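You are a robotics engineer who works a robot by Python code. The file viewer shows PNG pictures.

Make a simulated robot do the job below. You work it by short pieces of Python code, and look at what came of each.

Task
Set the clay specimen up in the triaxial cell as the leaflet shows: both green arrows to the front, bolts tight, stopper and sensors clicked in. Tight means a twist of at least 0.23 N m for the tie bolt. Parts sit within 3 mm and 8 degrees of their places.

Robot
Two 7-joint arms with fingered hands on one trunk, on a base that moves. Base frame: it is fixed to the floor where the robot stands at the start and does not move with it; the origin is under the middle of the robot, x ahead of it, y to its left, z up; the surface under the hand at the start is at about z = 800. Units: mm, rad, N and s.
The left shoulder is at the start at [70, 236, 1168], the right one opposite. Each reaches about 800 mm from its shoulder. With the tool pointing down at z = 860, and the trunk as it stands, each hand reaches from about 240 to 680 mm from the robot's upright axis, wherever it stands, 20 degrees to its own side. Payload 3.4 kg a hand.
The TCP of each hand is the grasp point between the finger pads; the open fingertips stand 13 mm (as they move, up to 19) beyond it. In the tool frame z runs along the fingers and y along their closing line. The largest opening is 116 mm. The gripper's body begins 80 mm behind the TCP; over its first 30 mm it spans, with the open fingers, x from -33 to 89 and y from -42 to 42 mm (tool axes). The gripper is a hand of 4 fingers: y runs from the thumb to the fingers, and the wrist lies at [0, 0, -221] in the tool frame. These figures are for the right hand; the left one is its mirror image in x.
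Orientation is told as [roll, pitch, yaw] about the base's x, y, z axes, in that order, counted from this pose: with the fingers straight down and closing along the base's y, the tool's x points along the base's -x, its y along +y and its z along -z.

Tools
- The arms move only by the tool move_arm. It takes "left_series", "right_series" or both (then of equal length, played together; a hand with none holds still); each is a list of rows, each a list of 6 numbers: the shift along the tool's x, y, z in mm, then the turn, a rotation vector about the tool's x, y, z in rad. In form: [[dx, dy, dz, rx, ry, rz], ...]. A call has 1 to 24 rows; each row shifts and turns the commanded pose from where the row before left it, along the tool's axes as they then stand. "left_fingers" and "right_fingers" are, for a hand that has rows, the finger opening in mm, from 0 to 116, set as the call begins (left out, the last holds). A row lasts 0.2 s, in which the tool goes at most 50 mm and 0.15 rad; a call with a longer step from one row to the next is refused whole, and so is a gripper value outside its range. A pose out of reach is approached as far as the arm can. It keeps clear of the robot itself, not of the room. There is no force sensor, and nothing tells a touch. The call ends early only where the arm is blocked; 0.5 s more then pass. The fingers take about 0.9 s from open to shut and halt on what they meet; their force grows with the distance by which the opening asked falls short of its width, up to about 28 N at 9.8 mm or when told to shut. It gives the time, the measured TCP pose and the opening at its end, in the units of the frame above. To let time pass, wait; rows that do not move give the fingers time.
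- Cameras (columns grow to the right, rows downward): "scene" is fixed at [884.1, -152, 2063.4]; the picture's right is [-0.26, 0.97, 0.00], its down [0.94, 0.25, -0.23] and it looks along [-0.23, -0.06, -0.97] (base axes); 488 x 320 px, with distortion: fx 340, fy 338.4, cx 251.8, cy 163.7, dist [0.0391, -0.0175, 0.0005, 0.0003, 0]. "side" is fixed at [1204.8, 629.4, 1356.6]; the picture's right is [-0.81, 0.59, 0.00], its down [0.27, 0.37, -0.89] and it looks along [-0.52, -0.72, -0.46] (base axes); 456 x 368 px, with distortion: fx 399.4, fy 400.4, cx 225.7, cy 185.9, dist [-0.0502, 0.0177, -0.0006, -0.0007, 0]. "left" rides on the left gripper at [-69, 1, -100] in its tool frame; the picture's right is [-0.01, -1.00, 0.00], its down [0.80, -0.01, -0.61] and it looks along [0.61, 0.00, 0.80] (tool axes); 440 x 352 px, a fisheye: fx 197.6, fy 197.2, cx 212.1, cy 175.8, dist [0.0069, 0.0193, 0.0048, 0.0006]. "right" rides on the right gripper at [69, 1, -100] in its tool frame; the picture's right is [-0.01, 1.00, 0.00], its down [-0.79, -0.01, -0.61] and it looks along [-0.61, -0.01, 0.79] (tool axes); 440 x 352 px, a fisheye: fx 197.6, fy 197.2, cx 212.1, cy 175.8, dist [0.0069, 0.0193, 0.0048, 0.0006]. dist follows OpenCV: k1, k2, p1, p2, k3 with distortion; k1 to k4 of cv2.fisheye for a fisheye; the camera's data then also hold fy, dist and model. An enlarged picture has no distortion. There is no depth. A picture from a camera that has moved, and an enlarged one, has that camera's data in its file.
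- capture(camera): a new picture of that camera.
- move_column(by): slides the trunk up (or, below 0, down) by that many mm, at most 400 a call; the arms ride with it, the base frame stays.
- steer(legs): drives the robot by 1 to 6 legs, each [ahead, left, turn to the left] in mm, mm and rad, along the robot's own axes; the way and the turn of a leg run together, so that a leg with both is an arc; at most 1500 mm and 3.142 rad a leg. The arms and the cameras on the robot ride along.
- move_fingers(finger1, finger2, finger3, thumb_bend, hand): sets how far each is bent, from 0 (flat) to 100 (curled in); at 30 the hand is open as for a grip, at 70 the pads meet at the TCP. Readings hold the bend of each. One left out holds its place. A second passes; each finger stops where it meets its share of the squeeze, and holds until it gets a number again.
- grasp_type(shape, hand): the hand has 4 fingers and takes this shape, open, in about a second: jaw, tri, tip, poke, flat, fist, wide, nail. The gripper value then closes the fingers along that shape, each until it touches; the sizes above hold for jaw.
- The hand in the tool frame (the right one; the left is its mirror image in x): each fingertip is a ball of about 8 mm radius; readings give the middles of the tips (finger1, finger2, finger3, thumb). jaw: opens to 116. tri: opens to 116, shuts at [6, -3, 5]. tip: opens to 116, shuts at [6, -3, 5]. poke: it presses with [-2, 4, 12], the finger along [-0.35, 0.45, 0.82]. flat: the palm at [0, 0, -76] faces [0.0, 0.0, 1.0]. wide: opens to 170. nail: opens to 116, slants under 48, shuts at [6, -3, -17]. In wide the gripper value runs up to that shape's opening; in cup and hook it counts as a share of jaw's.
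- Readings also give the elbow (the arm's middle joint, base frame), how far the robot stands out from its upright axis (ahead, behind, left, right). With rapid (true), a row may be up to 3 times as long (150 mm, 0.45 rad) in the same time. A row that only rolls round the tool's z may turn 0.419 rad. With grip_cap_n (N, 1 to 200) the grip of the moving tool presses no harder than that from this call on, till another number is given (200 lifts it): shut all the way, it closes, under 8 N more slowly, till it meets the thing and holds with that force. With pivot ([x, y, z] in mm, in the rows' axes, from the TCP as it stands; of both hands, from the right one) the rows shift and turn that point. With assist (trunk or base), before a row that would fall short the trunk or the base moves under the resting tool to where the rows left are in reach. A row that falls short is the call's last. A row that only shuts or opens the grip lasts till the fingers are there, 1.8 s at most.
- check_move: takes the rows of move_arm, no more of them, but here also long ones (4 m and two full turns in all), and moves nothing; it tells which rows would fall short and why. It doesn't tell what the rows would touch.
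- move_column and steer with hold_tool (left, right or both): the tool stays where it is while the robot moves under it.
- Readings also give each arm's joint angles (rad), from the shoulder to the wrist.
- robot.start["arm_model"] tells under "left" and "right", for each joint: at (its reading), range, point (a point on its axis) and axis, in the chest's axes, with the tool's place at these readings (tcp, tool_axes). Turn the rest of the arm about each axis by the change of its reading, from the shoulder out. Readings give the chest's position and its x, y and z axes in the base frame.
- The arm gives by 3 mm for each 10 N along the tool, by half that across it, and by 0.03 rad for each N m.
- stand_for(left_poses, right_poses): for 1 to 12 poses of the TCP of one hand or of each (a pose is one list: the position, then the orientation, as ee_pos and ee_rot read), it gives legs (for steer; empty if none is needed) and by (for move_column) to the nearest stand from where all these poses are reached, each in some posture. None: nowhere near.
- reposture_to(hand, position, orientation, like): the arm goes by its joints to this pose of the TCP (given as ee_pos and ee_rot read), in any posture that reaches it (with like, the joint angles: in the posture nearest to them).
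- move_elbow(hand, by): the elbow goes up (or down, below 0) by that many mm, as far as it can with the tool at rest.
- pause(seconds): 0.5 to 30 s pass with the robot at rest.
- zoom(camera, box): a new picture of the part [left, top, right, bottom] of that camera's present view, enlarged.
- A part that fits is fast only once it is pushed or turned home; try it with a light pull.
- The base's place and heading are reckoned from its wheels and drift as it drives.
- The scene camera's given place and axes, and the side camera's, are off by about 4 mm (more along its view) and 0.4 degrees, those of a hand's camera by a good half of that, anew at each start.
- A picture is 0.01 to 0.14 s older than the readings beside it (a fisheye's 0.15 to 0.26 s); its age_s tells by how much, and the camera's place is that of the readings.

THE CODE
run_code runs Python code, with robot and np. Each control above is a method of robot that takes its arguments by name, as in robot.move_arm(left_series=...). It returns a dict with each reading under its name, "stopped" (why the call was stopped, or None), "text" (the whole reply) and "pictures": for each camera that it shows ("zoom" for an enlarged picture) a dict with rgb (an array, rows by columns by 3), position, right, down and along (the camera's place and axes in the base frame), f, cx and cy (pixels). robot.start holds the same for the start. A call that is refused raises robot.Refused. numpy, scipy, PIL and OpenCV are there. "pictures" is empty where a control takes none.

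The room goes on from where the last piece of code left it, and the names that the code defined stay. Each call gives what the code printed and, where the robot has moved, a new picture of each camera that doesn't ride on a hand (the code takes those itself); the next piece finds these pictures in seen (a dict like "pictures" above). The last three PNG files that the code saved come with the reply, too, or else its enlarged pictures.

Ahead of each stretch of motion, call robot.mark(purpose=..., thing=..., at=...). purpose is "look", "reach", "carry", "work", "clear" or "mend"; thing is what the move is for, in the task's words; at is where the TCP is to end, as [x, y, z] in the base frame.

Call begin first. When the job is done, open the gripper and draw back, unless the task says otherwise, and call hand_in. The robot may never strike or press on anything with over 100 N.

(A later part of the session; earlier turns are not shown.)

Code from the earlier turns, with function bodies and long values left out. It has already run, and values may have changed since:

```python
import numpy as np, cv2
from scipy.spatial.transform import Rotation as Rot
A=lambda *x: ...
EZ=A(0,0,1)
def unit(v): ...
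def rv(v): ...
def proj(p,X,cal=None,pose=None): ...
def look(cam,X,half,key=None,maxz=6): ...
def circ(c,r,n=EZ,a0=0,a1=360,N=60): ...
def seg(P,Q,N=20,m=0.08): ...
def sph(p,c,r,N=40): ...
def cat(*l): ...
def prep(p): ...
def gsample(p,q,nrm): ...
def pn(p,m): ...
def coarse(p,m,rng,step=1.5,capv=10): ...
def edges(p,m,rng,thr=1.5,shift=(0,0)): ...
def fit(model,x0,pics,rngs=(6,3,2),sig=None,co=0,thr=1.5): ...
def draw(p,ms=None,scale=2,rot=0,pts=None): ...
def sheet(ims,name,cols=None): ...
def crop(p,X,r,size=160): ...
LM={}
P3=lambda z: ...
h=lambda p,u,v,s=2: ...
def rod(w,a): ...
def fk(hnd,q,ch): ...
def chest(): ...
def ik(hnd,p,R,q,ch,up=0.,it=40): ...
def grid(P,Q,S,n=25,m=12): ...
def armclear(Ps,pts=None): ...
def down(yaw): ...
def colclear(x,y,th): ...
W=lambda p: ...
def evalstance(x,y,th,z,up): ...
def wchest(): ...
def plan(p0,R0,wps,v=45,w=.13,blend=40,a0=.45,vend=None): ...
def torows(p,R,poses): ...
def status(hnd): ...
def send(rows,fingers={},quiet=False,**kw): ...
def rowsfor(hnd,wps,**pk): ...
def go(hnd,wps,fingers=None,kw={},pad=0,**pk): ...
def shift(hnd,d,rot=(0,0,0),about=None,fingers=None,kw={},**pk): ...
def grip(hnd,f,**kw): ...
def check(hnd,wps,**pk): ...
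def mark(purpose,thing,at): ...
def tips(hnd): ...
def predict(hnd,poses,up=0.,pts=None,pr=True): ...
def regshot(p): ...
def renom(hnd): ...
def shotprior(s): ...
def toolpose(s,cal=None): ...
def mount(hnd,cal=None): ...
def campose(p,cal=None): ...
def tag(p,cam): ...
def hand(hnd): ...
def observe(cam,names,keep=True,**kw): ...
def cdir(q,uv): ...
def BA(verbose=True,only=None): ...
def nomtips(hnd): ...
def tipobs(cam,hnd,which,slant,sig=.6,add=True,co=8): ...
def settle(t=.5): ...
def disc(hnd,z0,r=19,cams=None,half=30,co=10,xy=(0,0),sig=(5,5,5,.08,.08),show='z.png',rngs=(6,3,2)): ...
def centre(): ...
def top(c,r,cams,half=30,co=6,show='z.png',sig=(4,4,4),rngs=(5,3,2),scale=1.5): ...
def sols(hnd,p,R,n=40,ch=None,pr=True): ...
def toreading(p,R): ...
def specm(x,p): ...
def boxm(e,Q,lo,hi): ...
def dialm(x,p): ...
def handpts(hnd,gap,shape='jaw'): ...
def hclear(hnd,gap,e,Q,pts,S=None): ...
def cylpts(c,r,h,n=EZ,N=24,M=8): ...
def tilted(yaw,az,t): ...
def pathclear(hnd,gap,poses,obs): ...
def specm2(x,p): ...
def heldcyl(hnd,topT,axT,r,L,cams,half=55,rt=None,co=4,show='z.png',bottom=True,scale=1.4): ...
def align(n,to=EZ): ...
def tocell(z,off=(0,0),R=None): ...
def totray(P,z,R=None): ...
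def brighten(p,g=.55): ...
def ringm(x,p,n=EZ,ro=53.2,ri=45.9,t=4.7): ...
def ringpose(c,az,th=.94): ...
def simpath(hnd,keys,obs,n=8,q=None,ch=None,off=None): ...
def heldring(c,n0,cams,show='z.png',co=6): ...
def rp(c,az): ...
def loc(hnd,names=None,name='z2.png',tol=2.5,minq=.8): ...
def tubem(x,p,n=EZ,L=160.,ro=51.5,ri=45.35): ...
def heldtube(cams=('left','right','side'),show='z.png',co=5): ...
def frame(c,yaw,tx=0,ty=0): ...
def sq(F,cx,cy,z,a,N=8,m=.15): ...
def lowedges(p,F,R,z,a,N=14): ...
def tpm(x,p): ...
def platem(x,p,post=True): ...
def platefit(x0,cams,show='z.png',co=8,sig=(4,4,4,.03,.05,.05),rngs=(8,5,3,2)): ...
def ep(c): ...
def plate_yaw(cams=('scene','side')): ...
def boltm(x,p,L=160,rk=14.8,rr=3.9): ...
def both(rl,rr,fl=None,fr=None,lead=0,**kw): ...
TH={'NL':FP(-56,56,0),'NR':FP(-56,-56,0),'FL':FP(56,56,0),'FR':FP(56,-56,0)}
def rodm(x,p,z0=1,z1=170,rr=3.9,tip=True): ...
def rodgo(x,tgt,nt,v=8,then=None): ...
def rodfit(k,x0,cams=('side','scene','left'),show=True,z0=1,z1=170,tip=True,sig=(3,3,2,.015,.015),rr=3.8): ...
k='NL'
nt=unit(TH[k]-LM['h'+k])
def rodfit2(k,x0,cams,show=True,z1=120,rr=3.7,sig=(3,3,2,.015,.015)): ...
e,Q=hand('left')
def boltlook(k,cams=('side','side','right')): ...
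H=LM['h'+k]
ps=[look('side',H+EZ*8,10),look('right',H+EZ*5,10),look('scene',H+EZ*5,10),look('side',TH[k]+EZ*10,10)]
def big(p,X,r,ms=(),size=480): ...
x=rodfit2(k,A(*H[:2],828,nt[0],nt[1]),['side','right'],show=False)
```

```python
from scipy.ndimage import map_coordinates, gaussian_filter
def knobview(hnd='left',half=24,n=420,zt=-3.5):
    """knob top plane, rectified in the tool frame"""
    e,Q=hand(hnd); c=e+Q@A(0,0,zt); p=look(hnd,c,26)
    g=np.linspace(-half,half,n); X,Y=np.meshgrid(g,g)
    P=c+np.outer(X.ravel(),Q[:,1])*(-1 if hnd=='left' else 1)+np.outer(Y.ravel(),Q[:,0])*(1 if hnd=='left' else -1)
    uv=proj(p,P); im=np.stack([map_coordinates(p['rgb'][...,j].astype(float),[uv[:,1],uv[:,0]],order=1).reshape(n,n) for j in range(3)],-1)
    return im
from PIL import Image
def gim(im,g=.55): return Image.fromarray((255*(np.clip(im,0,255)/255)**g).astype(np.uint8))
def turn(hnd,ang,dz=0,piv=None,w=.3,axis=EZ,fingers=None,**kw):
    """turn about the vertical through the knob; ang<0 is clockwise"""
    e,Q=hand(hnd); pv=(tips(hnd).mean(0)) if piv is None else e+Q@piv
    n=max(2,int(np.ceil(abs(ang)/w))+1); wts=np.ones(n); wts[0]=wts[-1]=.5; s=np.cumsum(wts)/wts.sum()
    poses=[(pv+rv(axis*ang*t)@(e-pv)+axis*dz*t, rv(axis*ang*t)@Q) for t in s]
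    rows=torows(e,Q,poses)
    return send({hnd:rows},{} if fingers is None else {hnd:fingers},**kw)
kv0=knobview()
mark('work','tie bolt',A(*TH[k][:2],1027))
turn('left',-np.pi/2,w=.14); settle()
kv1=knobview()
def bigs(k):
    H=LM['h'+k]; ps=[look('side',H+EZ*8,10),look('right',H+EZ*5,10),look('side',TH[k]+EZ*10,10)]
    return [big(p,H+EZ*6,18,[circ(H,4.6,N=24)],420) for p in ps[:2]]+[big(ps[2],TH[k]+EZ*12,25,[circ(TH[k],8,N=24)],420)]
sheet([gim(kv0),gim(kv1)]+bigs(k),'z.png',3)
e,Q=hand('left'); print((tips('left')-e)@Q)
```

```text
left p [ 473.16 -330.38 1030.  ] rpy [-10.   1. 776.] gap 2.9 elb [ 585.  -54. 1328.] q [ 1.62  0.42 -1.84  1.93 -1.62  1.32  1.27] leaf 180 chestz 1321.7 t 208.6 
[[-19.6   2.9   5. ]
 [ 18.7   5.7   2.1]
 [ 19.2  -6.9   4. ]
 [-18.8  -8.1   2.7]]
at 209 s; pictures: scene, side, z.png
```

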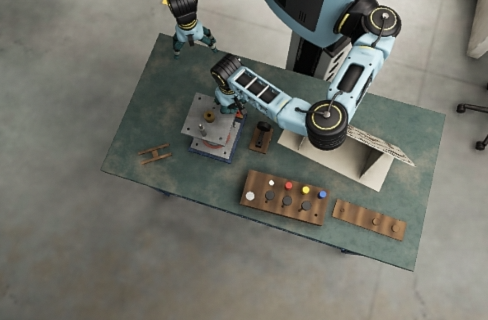

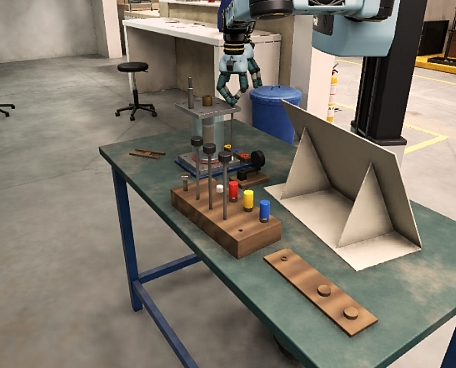

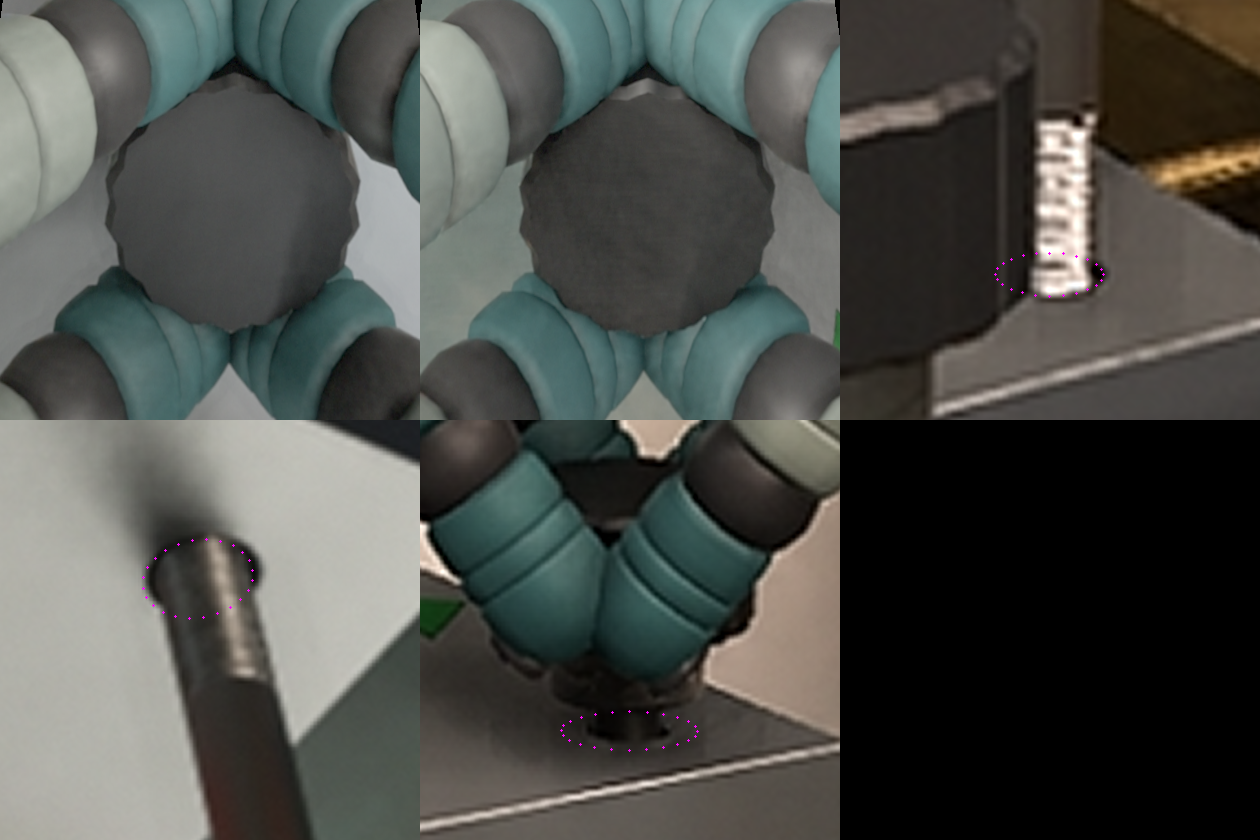

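```python
def thread(k,cam='side',zr=(6,22),pr=True):
    """height of the top of the bright thread over the base"""
    H=LM['h'+k]; p=look(cam,H+EZ*12,10); c=campose(p)[1]; d=unit((c-H)*A(1,1,0)); s=np.cross(EZ,d)
    zs=np.arange(zr[0],zr[1],.05); g=p['rgb'].astype(float).mean(-1); prof=0
    for a in np.linspace(-.6,.6,7):
        P=H+3.6*(d*np.cos(a)+s*np.sin(a))+np.outer(zs,EZ); uv=proj(p,P); prof=prof+map_coordinates(g,[uv[:,1],uv[:,0]],order=1)/7
    dg=np.gradient(gaussian_filter(prof,6)); j=np.argmin(dg)
    if pr: print(cam,'thread top %.2f'%zs[j],'step %.1f'%(dg[j]*20))
    return zs[j]
thread(k); thread(k); loc('right',['py','pb','pr','hNR','hFR']); thread(k,'right')
turn('left',-np.pi,dz=-.6,w=.14*2); settle()
thread(k); thread(k); loc('right',['py','pb','pr','hNR','hFR']); thread(k,'right')
kv2=knobview()
sheet([gim(kv1),gim(kv2)]+bigs(k),'z.png',3)
e,Q=hand('left'); print((tips('left')-e)@Q)
```

```text
side thread top 15.60 step -106.7
side thread top 15.60 step -107.1
right located by ['py', 'pb', 'pr', 'hNR', 'hFR']
right p [ 303.52 -506.22 1027.98] rpy [  0.  -4. 440.] gap 115.7 elb [  47. -664. 1299.] q [ 1.42  1.19 -1.7   2.38 -1.8   1.43  1.79] leaf 369 chestz 1321.7 t 209.1 
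right thread top 15.45 step -34.2
left p [ 475.08 -334.27 1030.2 ] rpy [   -8.     1. -2365.] gap 2.7 elb [ 584.  -59. 1330.] q [ 1.66  0.4  -1.85  1.9  -1.57  1.31 -1.89] leaf 183 chestz 1315.3 t 212.2 
side thread top 12.45 step -47.0
side thread top 14.05 step -47.2
right located by ['py', 'pb', 'pr', 'hNR', 'hFR']
right p [ 303.81 -506.11 1027.81] rpy [ -0.  -5. 441.] gap 115.7 elb [  46. -664. 1295.] q [ 1.44  1.2  -1.69  2.39 -1.79  1.44  1.79] leaf 369 chestz 1315.3 t 212.7 
right thread top 14.80 step -28.9
[[-19.    4.4   6.1]
 [ 18.7   5.7   2.1]
 [ 19.2  -6.9   4. ]
 [-18.8  -8.1   2.7]]
at 213 s; pictures: scene, side, z2.png, z.png
```

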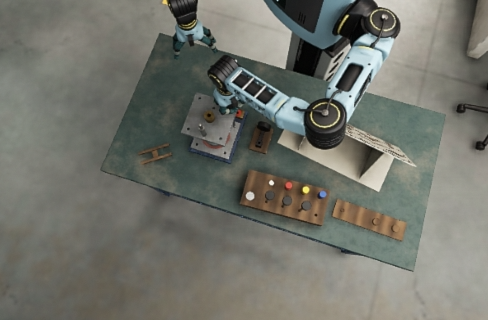

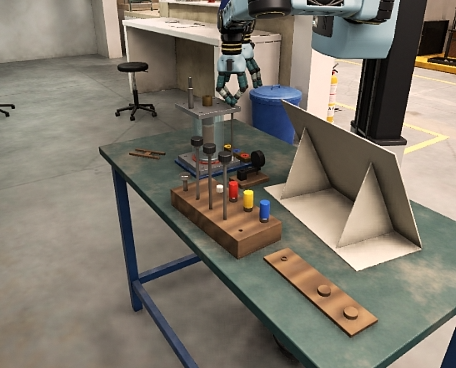

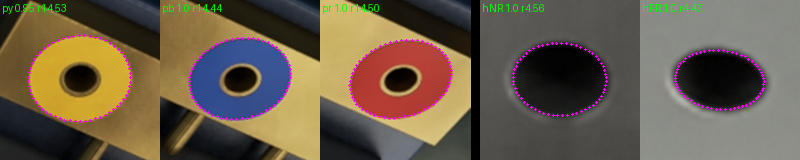

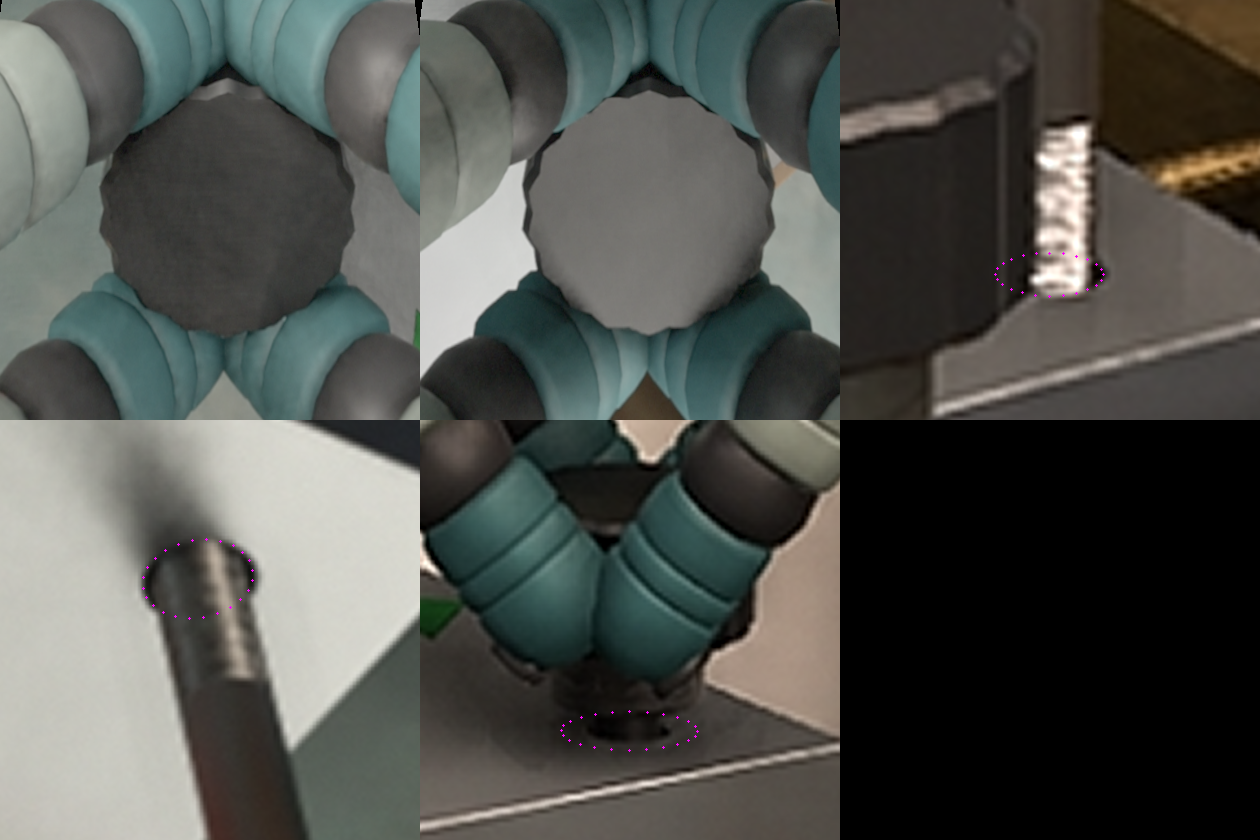

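```python
def flute(im,half=24,pr=True):
    g=gaussian_filter(im.mean(-1),1.); n=g.shape[0]; s=n/(2*half); c=np.array([n/2+1.6*s,n/2-.3*s])
    th=np.radians(np.arange(0,360,1.)); rs=np.arange(11.5,16,.05)
    for it in range(3):
        U=c[0]+s*np.outer(np.cos(th),rs); V=c[1]-s*np.outer(np.sin(th),rs); pr_=map_coordinates(g,[V,U],order=1)
        base=np.median(pr_[:,:12],1,keepdims=True); dev=np.abs(pr_-base)
        thr=np.maximum(3,.12*base); r=np.array([rs[np.argmax(d>t)] if (d>t).any() else np.nan for d,t in zip(dev,thr[:,0])])
        ok=np.isfinite(r)&(np.abs(r-np.nanmedian(r))<1.6)
        M=np.c_[np.ones(360),np.cos(th),np.sin(th),np.cos(2*th),np.sin(2*th)]
        co=np.linalg.lstsq(M[ok],r[ok],rcond=None)[0]; c=c+s*A(co[1],-co[2])
    res=np.where(ok,np.clip(r-M@co,-.5,.5),0); sp=np.fft.rfft(res)/ok.sum()*2
    N=16; ph=np.degrees(-np.angle(sp[N])/N)%(360/N)
    if pr: print('knob r %.2f centre'%co[0],((c-n/2)/s).round(2),'phase %.1f amp %.2f'%(ph,abs(sp[N])),'strongest',np.argsort(-abs(sp[8:30]))[:3]+8)
    return ph
for v in(kv0,kv1,kv2): flute(v)
turn('left',-1.0,dz=-.2,w=.2); settle()
thread(k); loc('right',['py','pb','pr','hNR','hFR']); thread(k,'right')
kv3=knobview(); flute(kv3)
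sheet([gim(kv2),gim(kv3)]+bigs(k),'z.png',3)
e,Q=hand('left'); print((tips('left')-e)@Q)
```

```text
knob r 13.29 centre [ 2.39 -0.17] phase 10.9 amp 0.06 strongest [18 22 17]
knob r 13.34 centre [2.08 0.81] phase 12.1 amp 0.03 strongest [11 20  9]
knob r 12.94 centre [ 1.8  -0.29] phase 19.7 amp 0.03 strongest [18 11 17]
left p [ 474.08 -334.28 1029.4 ] rpy [  -7.   -1. 2918.] gap 2.7 elb [ 584.  -60. 1327.] q [ 1.65  0.4  -1.84  1.91 -1.59  1.33 -2.88] leaf 182 chestz 1315.4 t 214.4 
side thread top 14.55 step -72.3
right located by ['py', 'pb', 'pr', 'hNR', 'hFR']
right p [ 303.55 -506.35 1027.77] rpy [  0.  -5. 440.] gap 115.7 elb [  48. -665. 1295.] q [ 1.44  1.2  -1.69  2.39 -1.79  1.44  1.78] leaf 369 chestz 1315.4 t 214.9 
right thread top 14.65 step -26.9
knob r 13.34 centre [ 1.92 -0.24] phase 9.2 amp 0.04 strongest [18 17 11]
[[-19.    4.4   6.1]
 [ 18.7   5.7   2.1]
 [ 19.2  -6.9   4. ]
 [-18.8  -8.1   2.7]]
at 215 s; pictures: scene, side, z2.png, z.png
```

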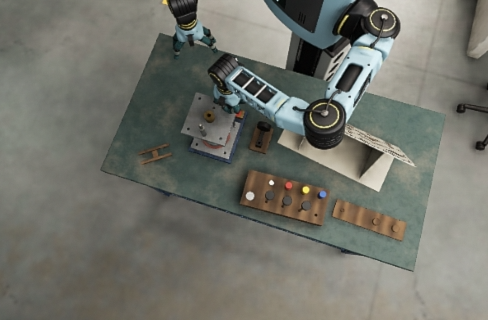

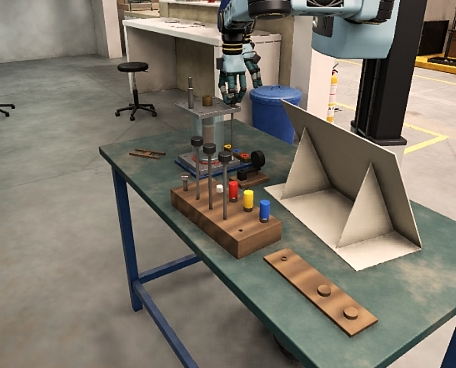

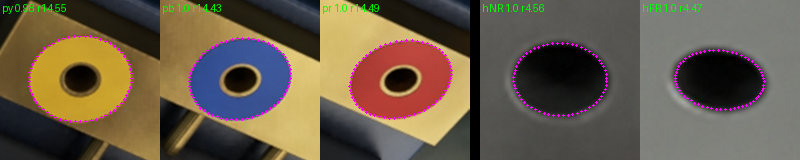

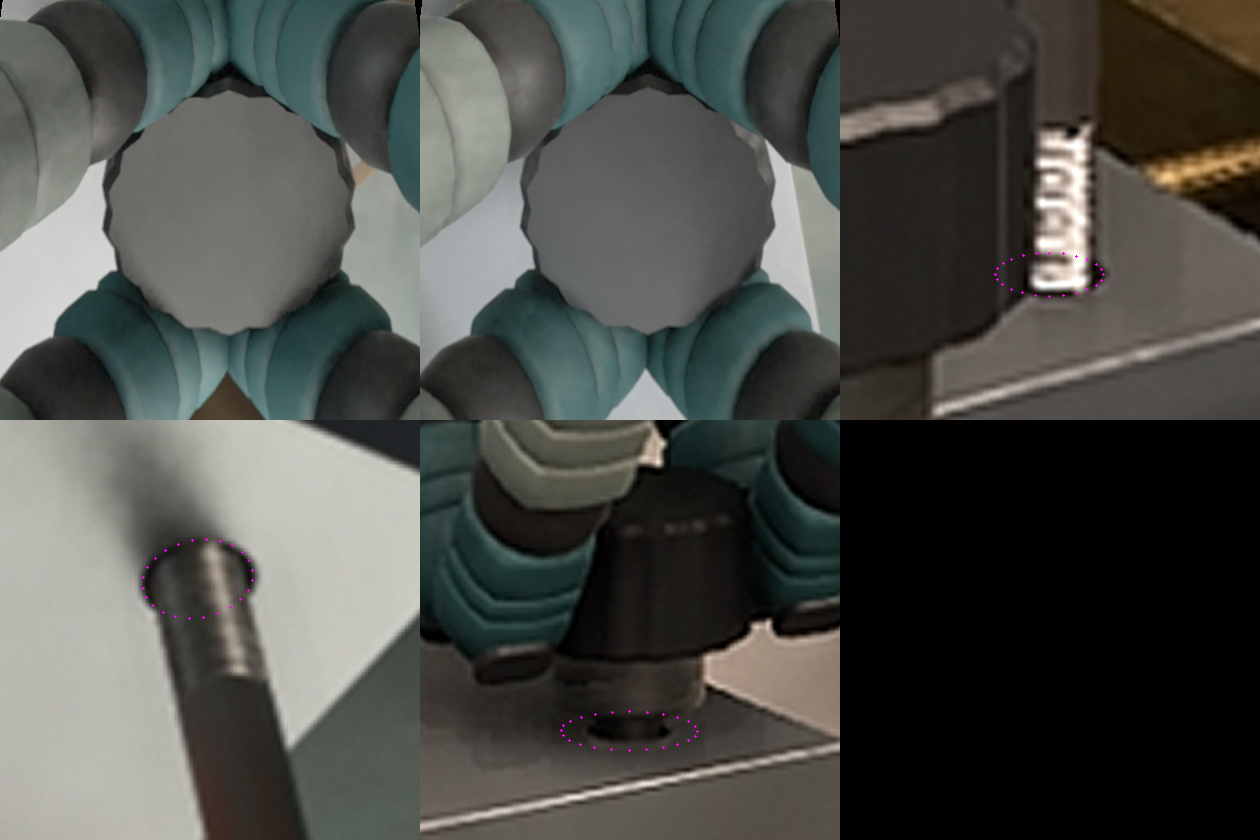

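```python
def flute(im,half=24,pr=True,c0=None,dbg=None):
    g=np.stack([gaussian_filter(np.sqrt(np.clip(im[...,j],0,255)),1.2) for j in range(3)],-1); n=g.shape[0]; s=n/(2*half)
    th=np.radians(np.arange(172,368.1,1.)); rs=np.arange(10.5,17.5,.05)
    G=np.sqrt(sum(np.gradient(g[...,j],axis=0)**2+np.gradient(g[...,j],axis=1)**2 for j in range(3))); G=np.minimum(G,np.percentile(G,90))
    best=None
    def score(cx,cy,r,ph,am):
        rr=r+am*(2*np.abs(((np.degrees(th)-ph)/20)%1-.5)*2-1)
        return map_coordinates(G,[n/2+s*(cy-rr*np.sin(th)),n/2+s*(cx+rr*np.cos(th))],order=1).mean()
    Gs=G; G=gaussian_filter(G,2)
    b=max((score(cx,cy,r,0,0),cx,cy,r) for cx in np.arange(-3,3.1,.3) for cy in np.arange(-3,3.1,.3) for r in(13.6,13.9,14.2,14.5))
    G=Gs
    b=max((score(cx,cy,r,ph,.2),cx,cy,r,ph) for cx in b[1]+np.arange(-.3,.31,.1) for cy in b[2]+np.arange(-.4,.41,.1) for r in b[3]+np.arange(-.3,.31,.1) for ph in np.arange(0,20,2.))
    sc=A(*[score(*b[1:4],ph,.2) for ph in np.arange(0,20,.5)]); z=np.fft.rfft(sc)[1]; ph=(-np.angle(z)/(2*np.pi)*20)%20
    if pr: print('knob centre %.1f %.1f r %.1f phase %.1f contrast %.2f'%(*b[1:4],ph,(sc.max()-sc.min())/sc.mean()))
    if dbg is not None:
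        from PIL import ImageDraw
        I=gim(im); D=ImageDraw.Draw(I)
        for a in np.radians(ph+20*np.arange(18)):
            u,v=n/2+s*(b[1]+(b[3]+.5)*np.cos(a)),n/2+s*(b[2]-(b[3]+.5)*np.sin(a)); D.ellipse([u-1.5,v-1.5,u+1.5,v+1.5],fill='red')
        dbg.append(I)
    return ph
dbg=[]
for v in(kv0,kv1,kv2,kv3): flute(v,dbg=dbg)
sheet(dbg,'z.png',4)
```

```text
knob centre 2.5 -1.0 r 14.5 phase 9.5 contrast 0.18
knob centre 1.9 -0.1 r 14.4 phase 10.3 contrast 0.16
knob centre 2.1 -0.4 r 14.1 phase 10.3 contrast 0.16
knob centre 2.0 -0.8 r 14.4 phase 10.4 contrast 0.19
at 215 s; pictures: z.png
```

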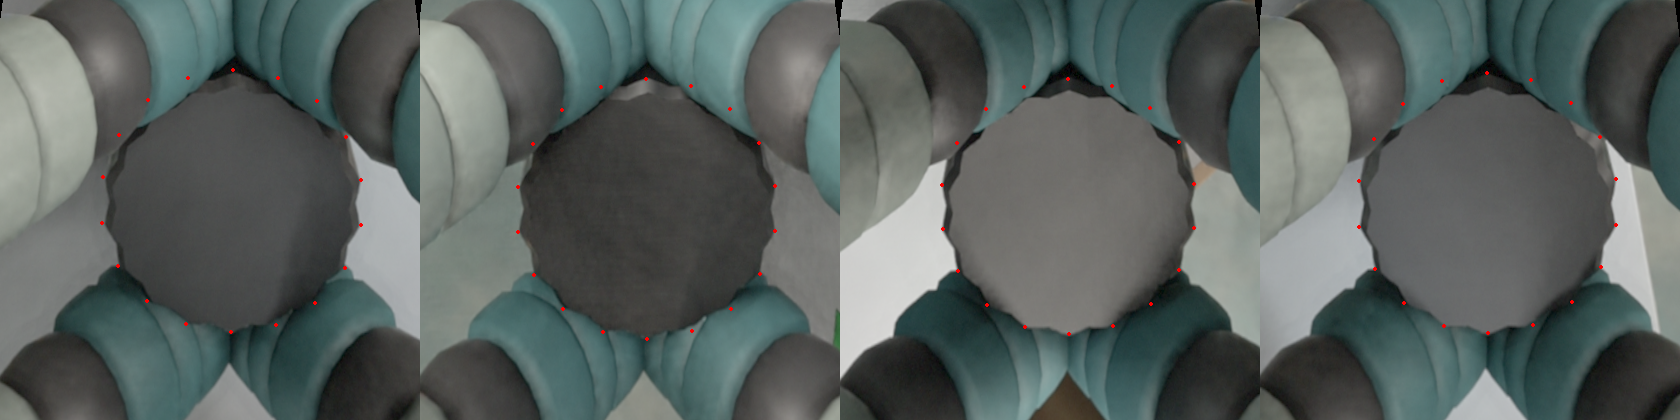

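```python
def yawof(Q): return np.arctan2(-Q[1,0],-Q[0,0])
def windback(hnd,ang,c,gap=26,w=.4,lead=1):
    """open, turn back by ang and end upright with the TCP at c"""
    e,Q=hand(hnd); y0=yawof(Q); n=int(np.ceil(abs(ang)/w))+1; wts=np.ones(n); wts[0]=wts[-1]=.5; s=np.cumsum(wts)/wts.sum()
    tl=Rot.from_matrix(Q@down(y0).T).as_rotvec()
    r0=torows(e,Q,[(c,down(y0))])
    rows=[list(r0[0])]+[[0]*6]*(lead-1)+[[0,0,0,0,0,-ang*d] for d in np.diff(np.r_[0,s])]
    return send({hnd:rows},{hnd:gap})
def screw(hnd,deg,pitch=1.25,w=.4):
    ang=np.radians(deg); n=int(np.ceil(abs(ang)/w))+1; wts=np.ones(n); wts[0]=wts[-1]=.5; d=wts/wts.sum()
    return send({hnd:[[0,0,pitch*deg/360*t,0,0,ang*t] for t in d]})
CN=A(474.1,-332.2,1029.6)
windback('left',5.76,CN,lead=2); settle()
v=knobview(); dbg=[]; flute(v,dbg=dbg)
sheet(dbg,'z.png')
```

```text
left p [ 473.27 -331.78 1029.2 ] rpy [  -2.   -7. 2398.] gap 28.5 elb [ 583.  -57. 1328.] q [ 1.67  0.41 -1.85  1.91 -1.56  1.32  2.88] leaf 181 chestz 1310.4 t 218.9 
knob centre 0.5 -0.6 r 14.5 phase 3.0 contrast 0.19
at 219 s; pictures: scene, side, z.png
```

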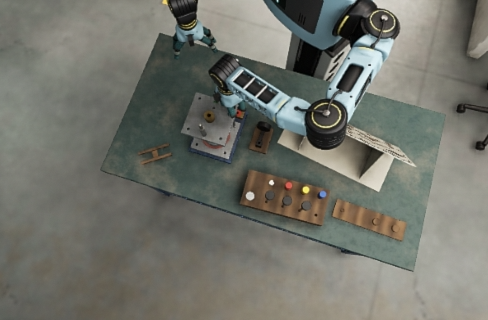

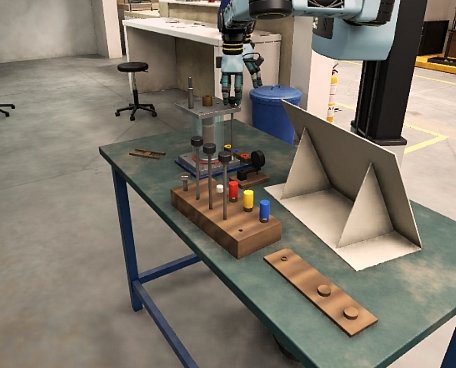

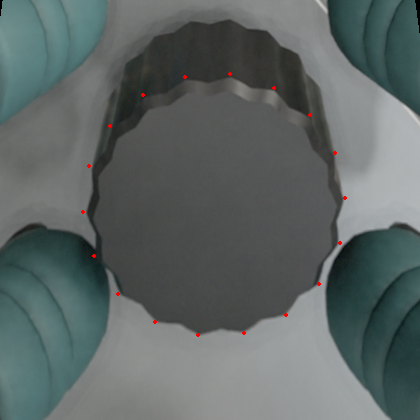

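```python
def dph(a,b): return (a-b+10)%20-10
def stroke(hnd,k,steps,cap=10,cams=('side',)):
    grip(hnd,0,grip_cap_n=cap); settle()
    dbg=[]; ph=flute(knobview(hnd),dbg=dbg); slipped=False
    for d in steps:
        screw(hnd,d); settle()
        p2=flute(knobview(hnd),dbg=dbg)
        for c in cams: thread(k,c)
        print('turned',d,'slip mod 20: %.1f'%dph(p2,ph))
        if abs(dph(p2,ph))>3: slipped=True; break
        ph=p2
    e,Q=hand(hnd); print(((tips(hnd)-e)@Q).round(1).tolist())
    return slipped,dbg
sl,dbg=stroke('left',k,[110,110,110])
loc('right',['py','pb','pr','hNR','hFR']); thread(k,'right')
sheet(dbg+bigs(k),'z.png',4)
```

```text
left p [ 472.96 -331.28 1029.2 ] rpy [  -3.   -5. 2394.] gap 5.1 elb [ 583.  -57. 1328.] q [ 1.67  0.41 -1.85  1.92 -1.56  1.32  2.88] leaf 181 chestz 1310.4 t 221.2 
knob centre 0.8 0.1 r 14.5 phase 2.8 contrast 0.18
left p [ 475.77 -332.77 1029.  ] rpy [  1.  -6. 477.] gap 2.3 elb [ 582.  -56. 1326.] q [ 1.67  0.41 -1.84  1.92 -1.57  1.32  0.96] leaf 180 chestz 1306.9 t 223.6 
knob centre -0.8 0.2 r 14.5 phase 7.6 contrast 0.15
side thread top 13.50 step -90.5
turned 110 slip mod 20: 4.8
[[-19.3, 6.5, 3.9], [19.5, 8.3, 4.3], [19.0, -9.4, 3.9], [-19.1, -6.0, 3.2]]
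right located by ['py', 'pb', 'pr', 'hNR', 'hFR']
right p [ 303.67 -505.67 1027.82] rpy [ -1.  -5. 441.] gap 115.7 elb [  44. -664. 1289.] q [ 1.45  1.2  -1.67  2.4  -1.76  1.46  1.78] leaf 369 chestz 1306.9 t 224.1 
right thread top 14.10 step -25.6
at 224 s; pictures: scene, side, z2.png, z.png
```

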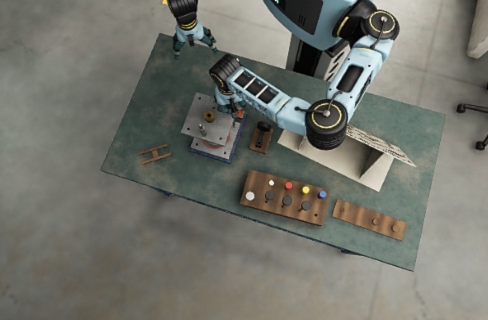

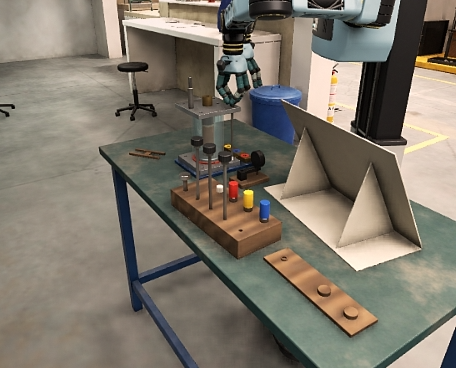

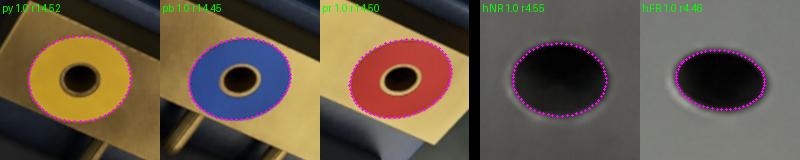

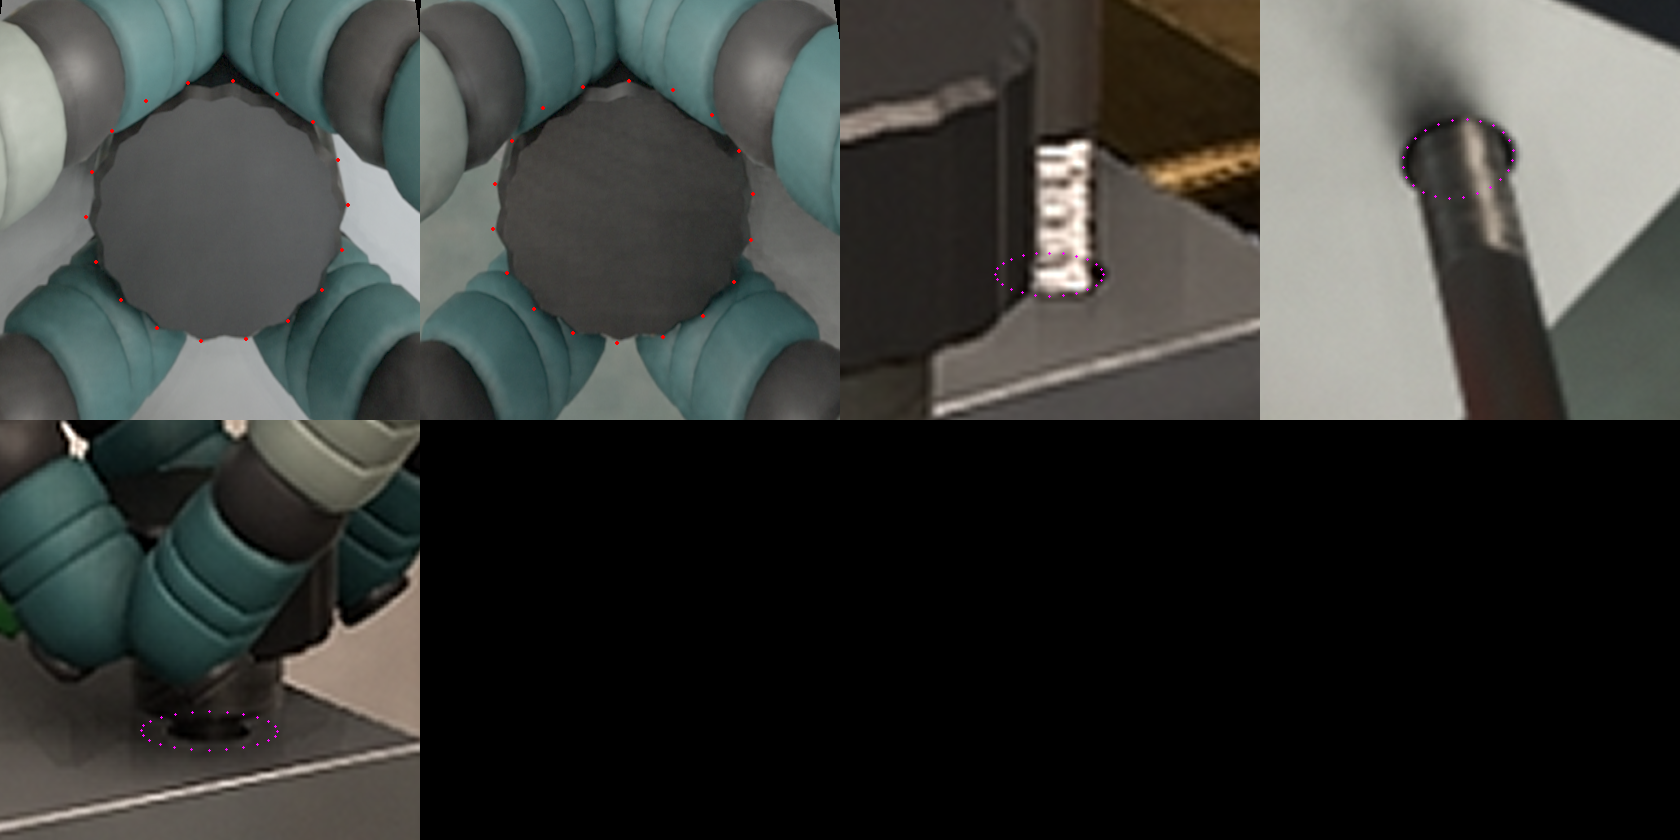

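```python
def steps(hnd,k,st,cams=('side',),tol=3):
    dbg=[]; ph=flute(knobview(hnd),dbg=dbg); slipped=False
    for d in st:
        screw(hnd,d); settle()
        p2=flute(knobview(hnd),dbg=dbg)
        for c in cams: thread(k,c)
        print('turned',d,'slip mod 20: %.1f'%dph(p2,ph))
        if abs(dph(p2,ph))>tol: slipped=True; break
        ph=p2
    e,Q=hand(hnd); print(((tips(hnd)-e)@Q).round(1).tolist())
    return slipped,dbg
sl,dbg=steps('left',k,[110,110])
loc('right',['py','pb','pr','hNR','hFR']); thread(k,'right')
sheet(dbg+bigs(k),'z.png',3)
```

```text
knob centre 0.4 0.2 r 14.5 phase 8.0 contrast 0.15
left p [ 474.07 -332.18 1029.2 ] rpy [    3.     4. -1444.] gap 3.0 elb [ 584.  -58. 1324.] q [ 1.67  0.41 -1.84  1.92 -1.56  1.33 -0.96] leaf 180 chestz 1305.3 t 225.7 
knob centre 0.7 0.8 r 13.6 phase 8.2 contrast 0.20
side thread top 13.00 step -88.3
turned 110 slip mod 20: 0.2
left p [ 473.47 -332.28 1027.5 ] rpy [   0.   -4. 2916.] gap 3.0 elb [ 584.  -54. 1320.] q [ 1.65  0.42 -1.82  1.92 -1.58  1.34 -2.89] leaf 178 chestz 1307.1 t 227.9 
knob centre 1.0 0.5 r 14.4 phase 9.2 contrast 0.18
side thread top 13.60 step -103.2
turned 110 slip mod 20: 0.9
[[-19.3, 6.5, 3.9], [18.9, 7.4, 3.8], [19.2, -8.0, 3.1], [-19.1, -6.0, 3.2]]
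right located by ['py', 'pb', 'pr', 'hNR', 'hFR']
right p [ 303.42 -506.41 1027.75] rpy [ -0.  -5. 440.] gap 115.7 elb [  46. -664. 1289.] q [ 1.45  1.2  -1.67  2.4  -1.76  1.46  1.79] leaf 368 chestz 1307.1 t 228.4 
right thread top 13.40 step -26.3
at 228 s; pictures: scene, side, z2.png, z.png
```

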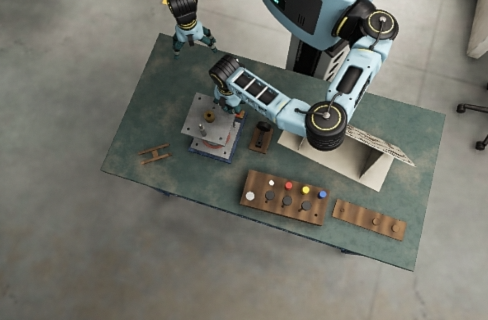

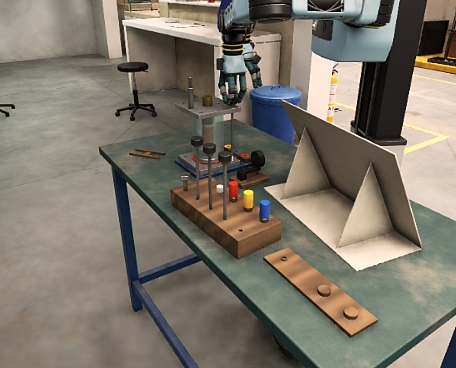

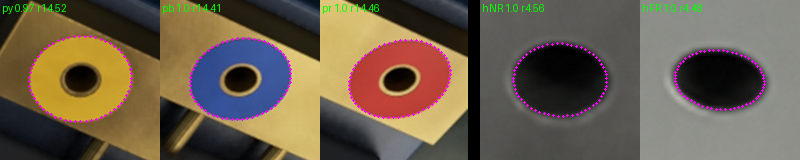

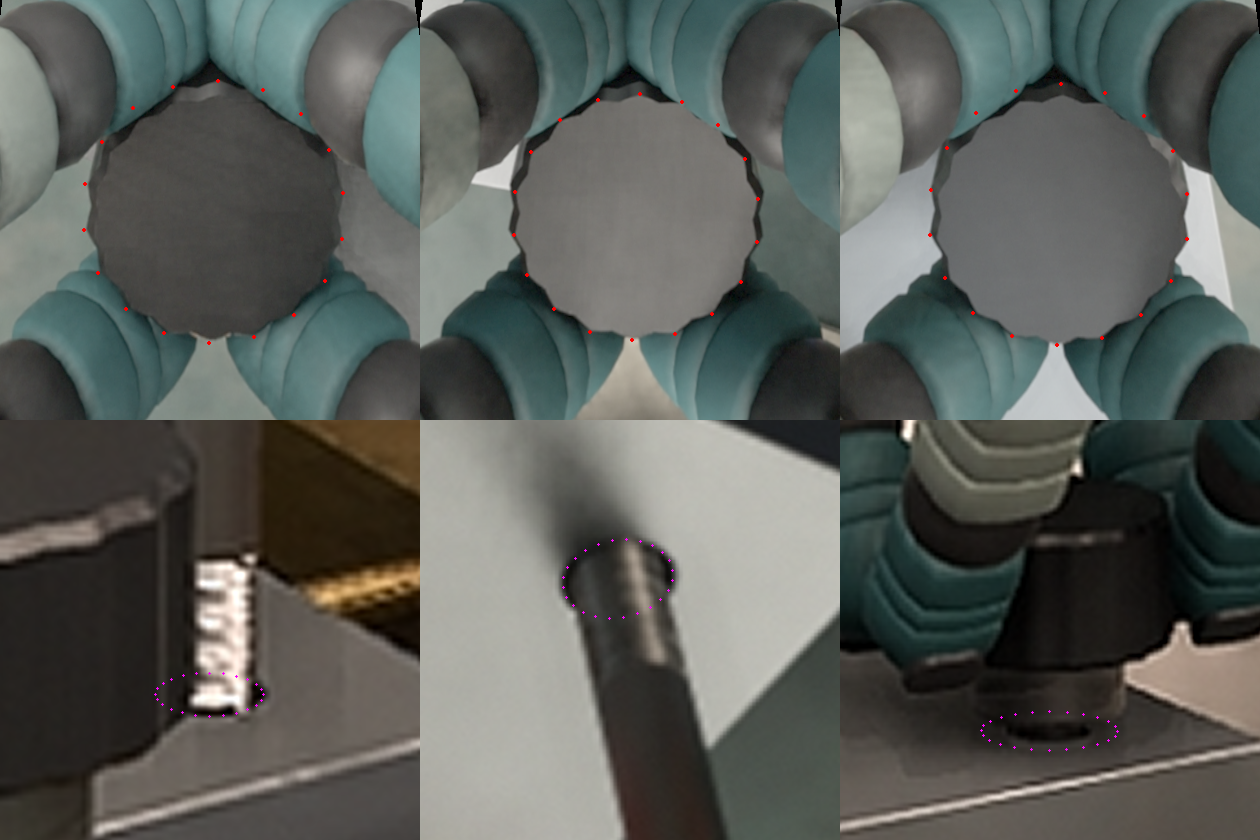

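```python
TOT={'NL':657}
def cycle(hnd,k,c,back,st,cap=10,tol=6,cams=('side',),gap=26):
    windback(hnd,back,c,lead=2,gap=gap)
    grip(hnd,0,grip_cap_n=cap); settle()
    return steps(hnd,k,st,cams=cams,tol=tol)
sl,dbg=cycle('left',k,A(474.1,-332.2,1028.4),5.76,[110,110,110]); TOT[k]+=110*(len(dbg)-1)
loc('right',['py','pb','pr','hNR','hFR']); thread(k,'right')
sheet(dbg+bigs(k),'z.png',4)
```

```text
left p [ 474.27 -332.77 1029.1 ] rpy [  -8.   -4. 2396.] gap 25.9 elb [ 582.  -57. 1326.] q [ 1.68  0.4  -1.84  1.92 -1.55  1.33  2.88] leaf 180 chestz 1304.2 t 232.5 
left p [ 473.77 -332.88 1029.4 ] rpy [  -8.   -4. 2394.] gap 2.9 elb [ 582.  -56. 1326.] q [ 1.68  0.41 -1.84  1.92 -1.55  1.33  2.87] leaf 180 chestz 1304.2 t 233.9 
knob centre 0.9 -0.9 r 14.4 phase 18.3 contrast 0.22
left p [ 473.57 -332.18 1027.4 ] rpy [  5.  -5. 473.] gap 3.1 elb [ 583.  -55. 1320.] q [ 1.66  0.41 -1.83  1.92 -1.57  1.34  0.95] leaf 177 chestz 1304.1 t 236.2 
knob centre 0.1 0.3 r 14.6 phase 17.3 contrast 0.16
side thread top 13.25 step -100.8
turned 110 slip mod 20: -1.0
left p [ 474.67 -332.87 1027.2 ] rpy [    6.     8. -1444.] gap 3.1 elb [ 584.  -59. 1323.] q [ 1.66  0.41 -1.84  1.92 -1.57  1.33 -0.96] leaf 179 chestz 1307.2 t 238.3 
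knob centre 0.5 1.5 r 13.8 phase 17.3 contrast 0.18
side thread top 12.85 step -112.7
turned 110 slip mod 20: -0.0
left p [ 474.37 -332.87 1026.9 ] rpy [  -1.   -1. 2919.] gap 2.0 elb [ 583.  -57. 1321.] q [ 1.64  0.41 -1.83  1.92 -1.59  1.33 -2.89] leaf 177 chestz 1309.6 t 240.5 
knob centre 1.0 -0.6 r 14.5 phase 17.4 contrast 0.18
side thread top 12.35 step -95.8
turned 110 slip mod 20: 0.1
[[-19.4, 6.9, 4.6], [18.7, 8.3, 2.9], [19.0, -7.2, 3.3], [-18.5, -4.9, 2.5]]
right located by ['py', 'pb', 'pr', 'hNR', 'hFR']
right p [ 303.34 -506.28 1027.63] rpy [ -0.  -5. 440.] gap 115.7 elb [  45. -665. 1290.] q [ 1.45  1.2  -1.68  2.39 -1.77  1.45  1.78] leaf 370 chestz 1309.6 t 241.0 
right thread top 12.15 step -26.0
at 241 s; pictures: scene, side, z2.png, z.png
```

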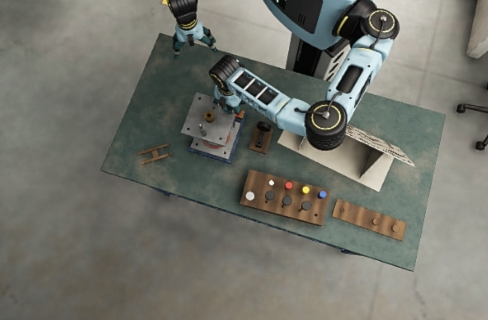

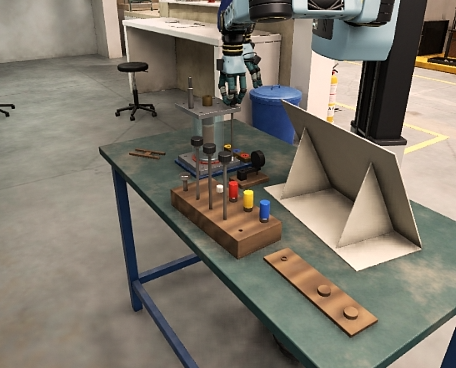

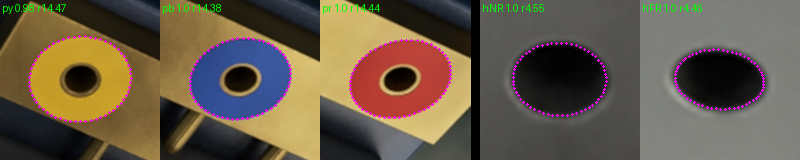

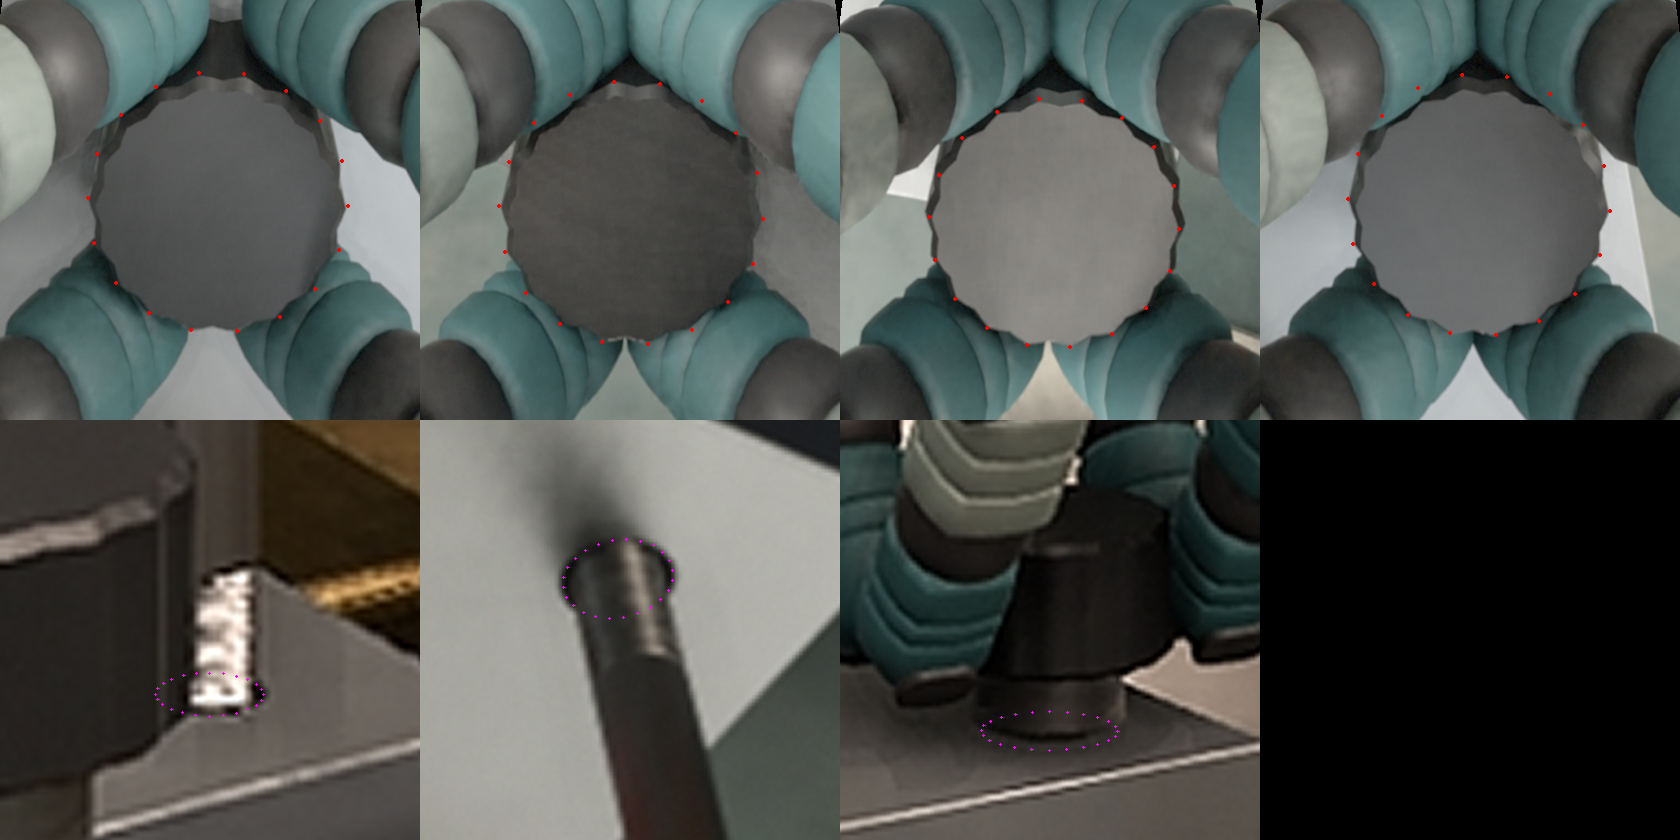

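```python
sl,dbg=cycle('left',k,A(474.1,-332.4,1027.0),5.76,[110,110,110]); TOT[k]+=110*(len(dbg)-1)
loc('right',['py','pb','pr','hNR','hFR']); thread(k,'right'); print(TOT,sl)
sheet(dbg+bigs(k),'z.png',4)
```

```text
left p [ 473.77 -332.28 1028.3 ] rpy [  -7.   -4. 2398.] gap 25.8 elb [ 583.  -57. 1323.] q [ 1.66  0.41 -1.83  1.91 -1.57  1.33  2.88] leaf 179 chestz 1307.1 t 245.2 
left p [ 474.57 -332.97 1028.7 ] rpy [  -6.   -4. 2394.] gap 1.9 elb [ 582.  -57. 1324.] q [ 1.66  0.41 -1.83  1.91 -1.57  1.33  2.88] leaf 179 chestz 1307.1 t 246.6 
knob centre 1.1 -0.1 r 14.4 phase 9.7 contrast 0.13
left p [ 473.57 -332.18 1026.3 ] rpy [  2.  -4. 472.] gap 3.6 elb [ 582.  -57. 1320.] q [ 1.66  0.41 -1.83  1.92 -1.57  1.33  0.95] leaf 177 chestz 1303.8 t 248.9 
knob centre -0.3 -0.7 r 14.4 phase 12.2 contrast 0.16
side thread top 9.80 step -53.0
turned 110 slip mod 20: 2.5
left p [ 474.96 -330.97 1025.8 ] rpy [    7.     3. -1445.] gap 3.6 elb [ 583.  -55. 1321.] q [ 1.63  0.41 -1.83  1.92 -1.6   1.34 -0.96] leaf 177 chestz 1311.3 t 251.0 
knob centre 1.1 -0.0 r 13.9 phase 12.2 contrast 0.17
side thread top 11.70 step -91.1
turned 110 slip mod 20: -0.1
left p [ 473.77 -331.98 1027.5 ] rpy [   1.    6. 2919.] gap 3.9 elb [ 583.  -58. 1320.] q [ 1.63  0.41 -1.83  1.92 -1.61  1.33 -2.88] leaf 176 chestz 1312.2 t 253.2 
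knob centre 1.3 -1.1 r 14.3 phase 13.4 contrast 0.22
side thread top 11.45 step -96.8
turned 110 slip mod 20: 1.3
[[-19.2, 7.1, 5.0], [19.6, 5.6, 3.7], [19.4, -7.4, 3.7], [-19.2, -6.8, 3.5]]
right located by ['py', 'pb', 'pr', 'hNR', 'hFR']
right p [ 303.62 -505.86 1027.39] rpy [ -1.  -5. 440.] gap 115.7 elb [  45. -665. 1292.] q [ 1.44  1.2  -1.68  2.39 -1.78  1.44  1.78] leaf 370 chestz 1312.2 t 253.7 
right thread top 11.15 step -32.5
{'NL': 1317} False
at 254 s; pictures: scene, side, z2.png, z.png
```

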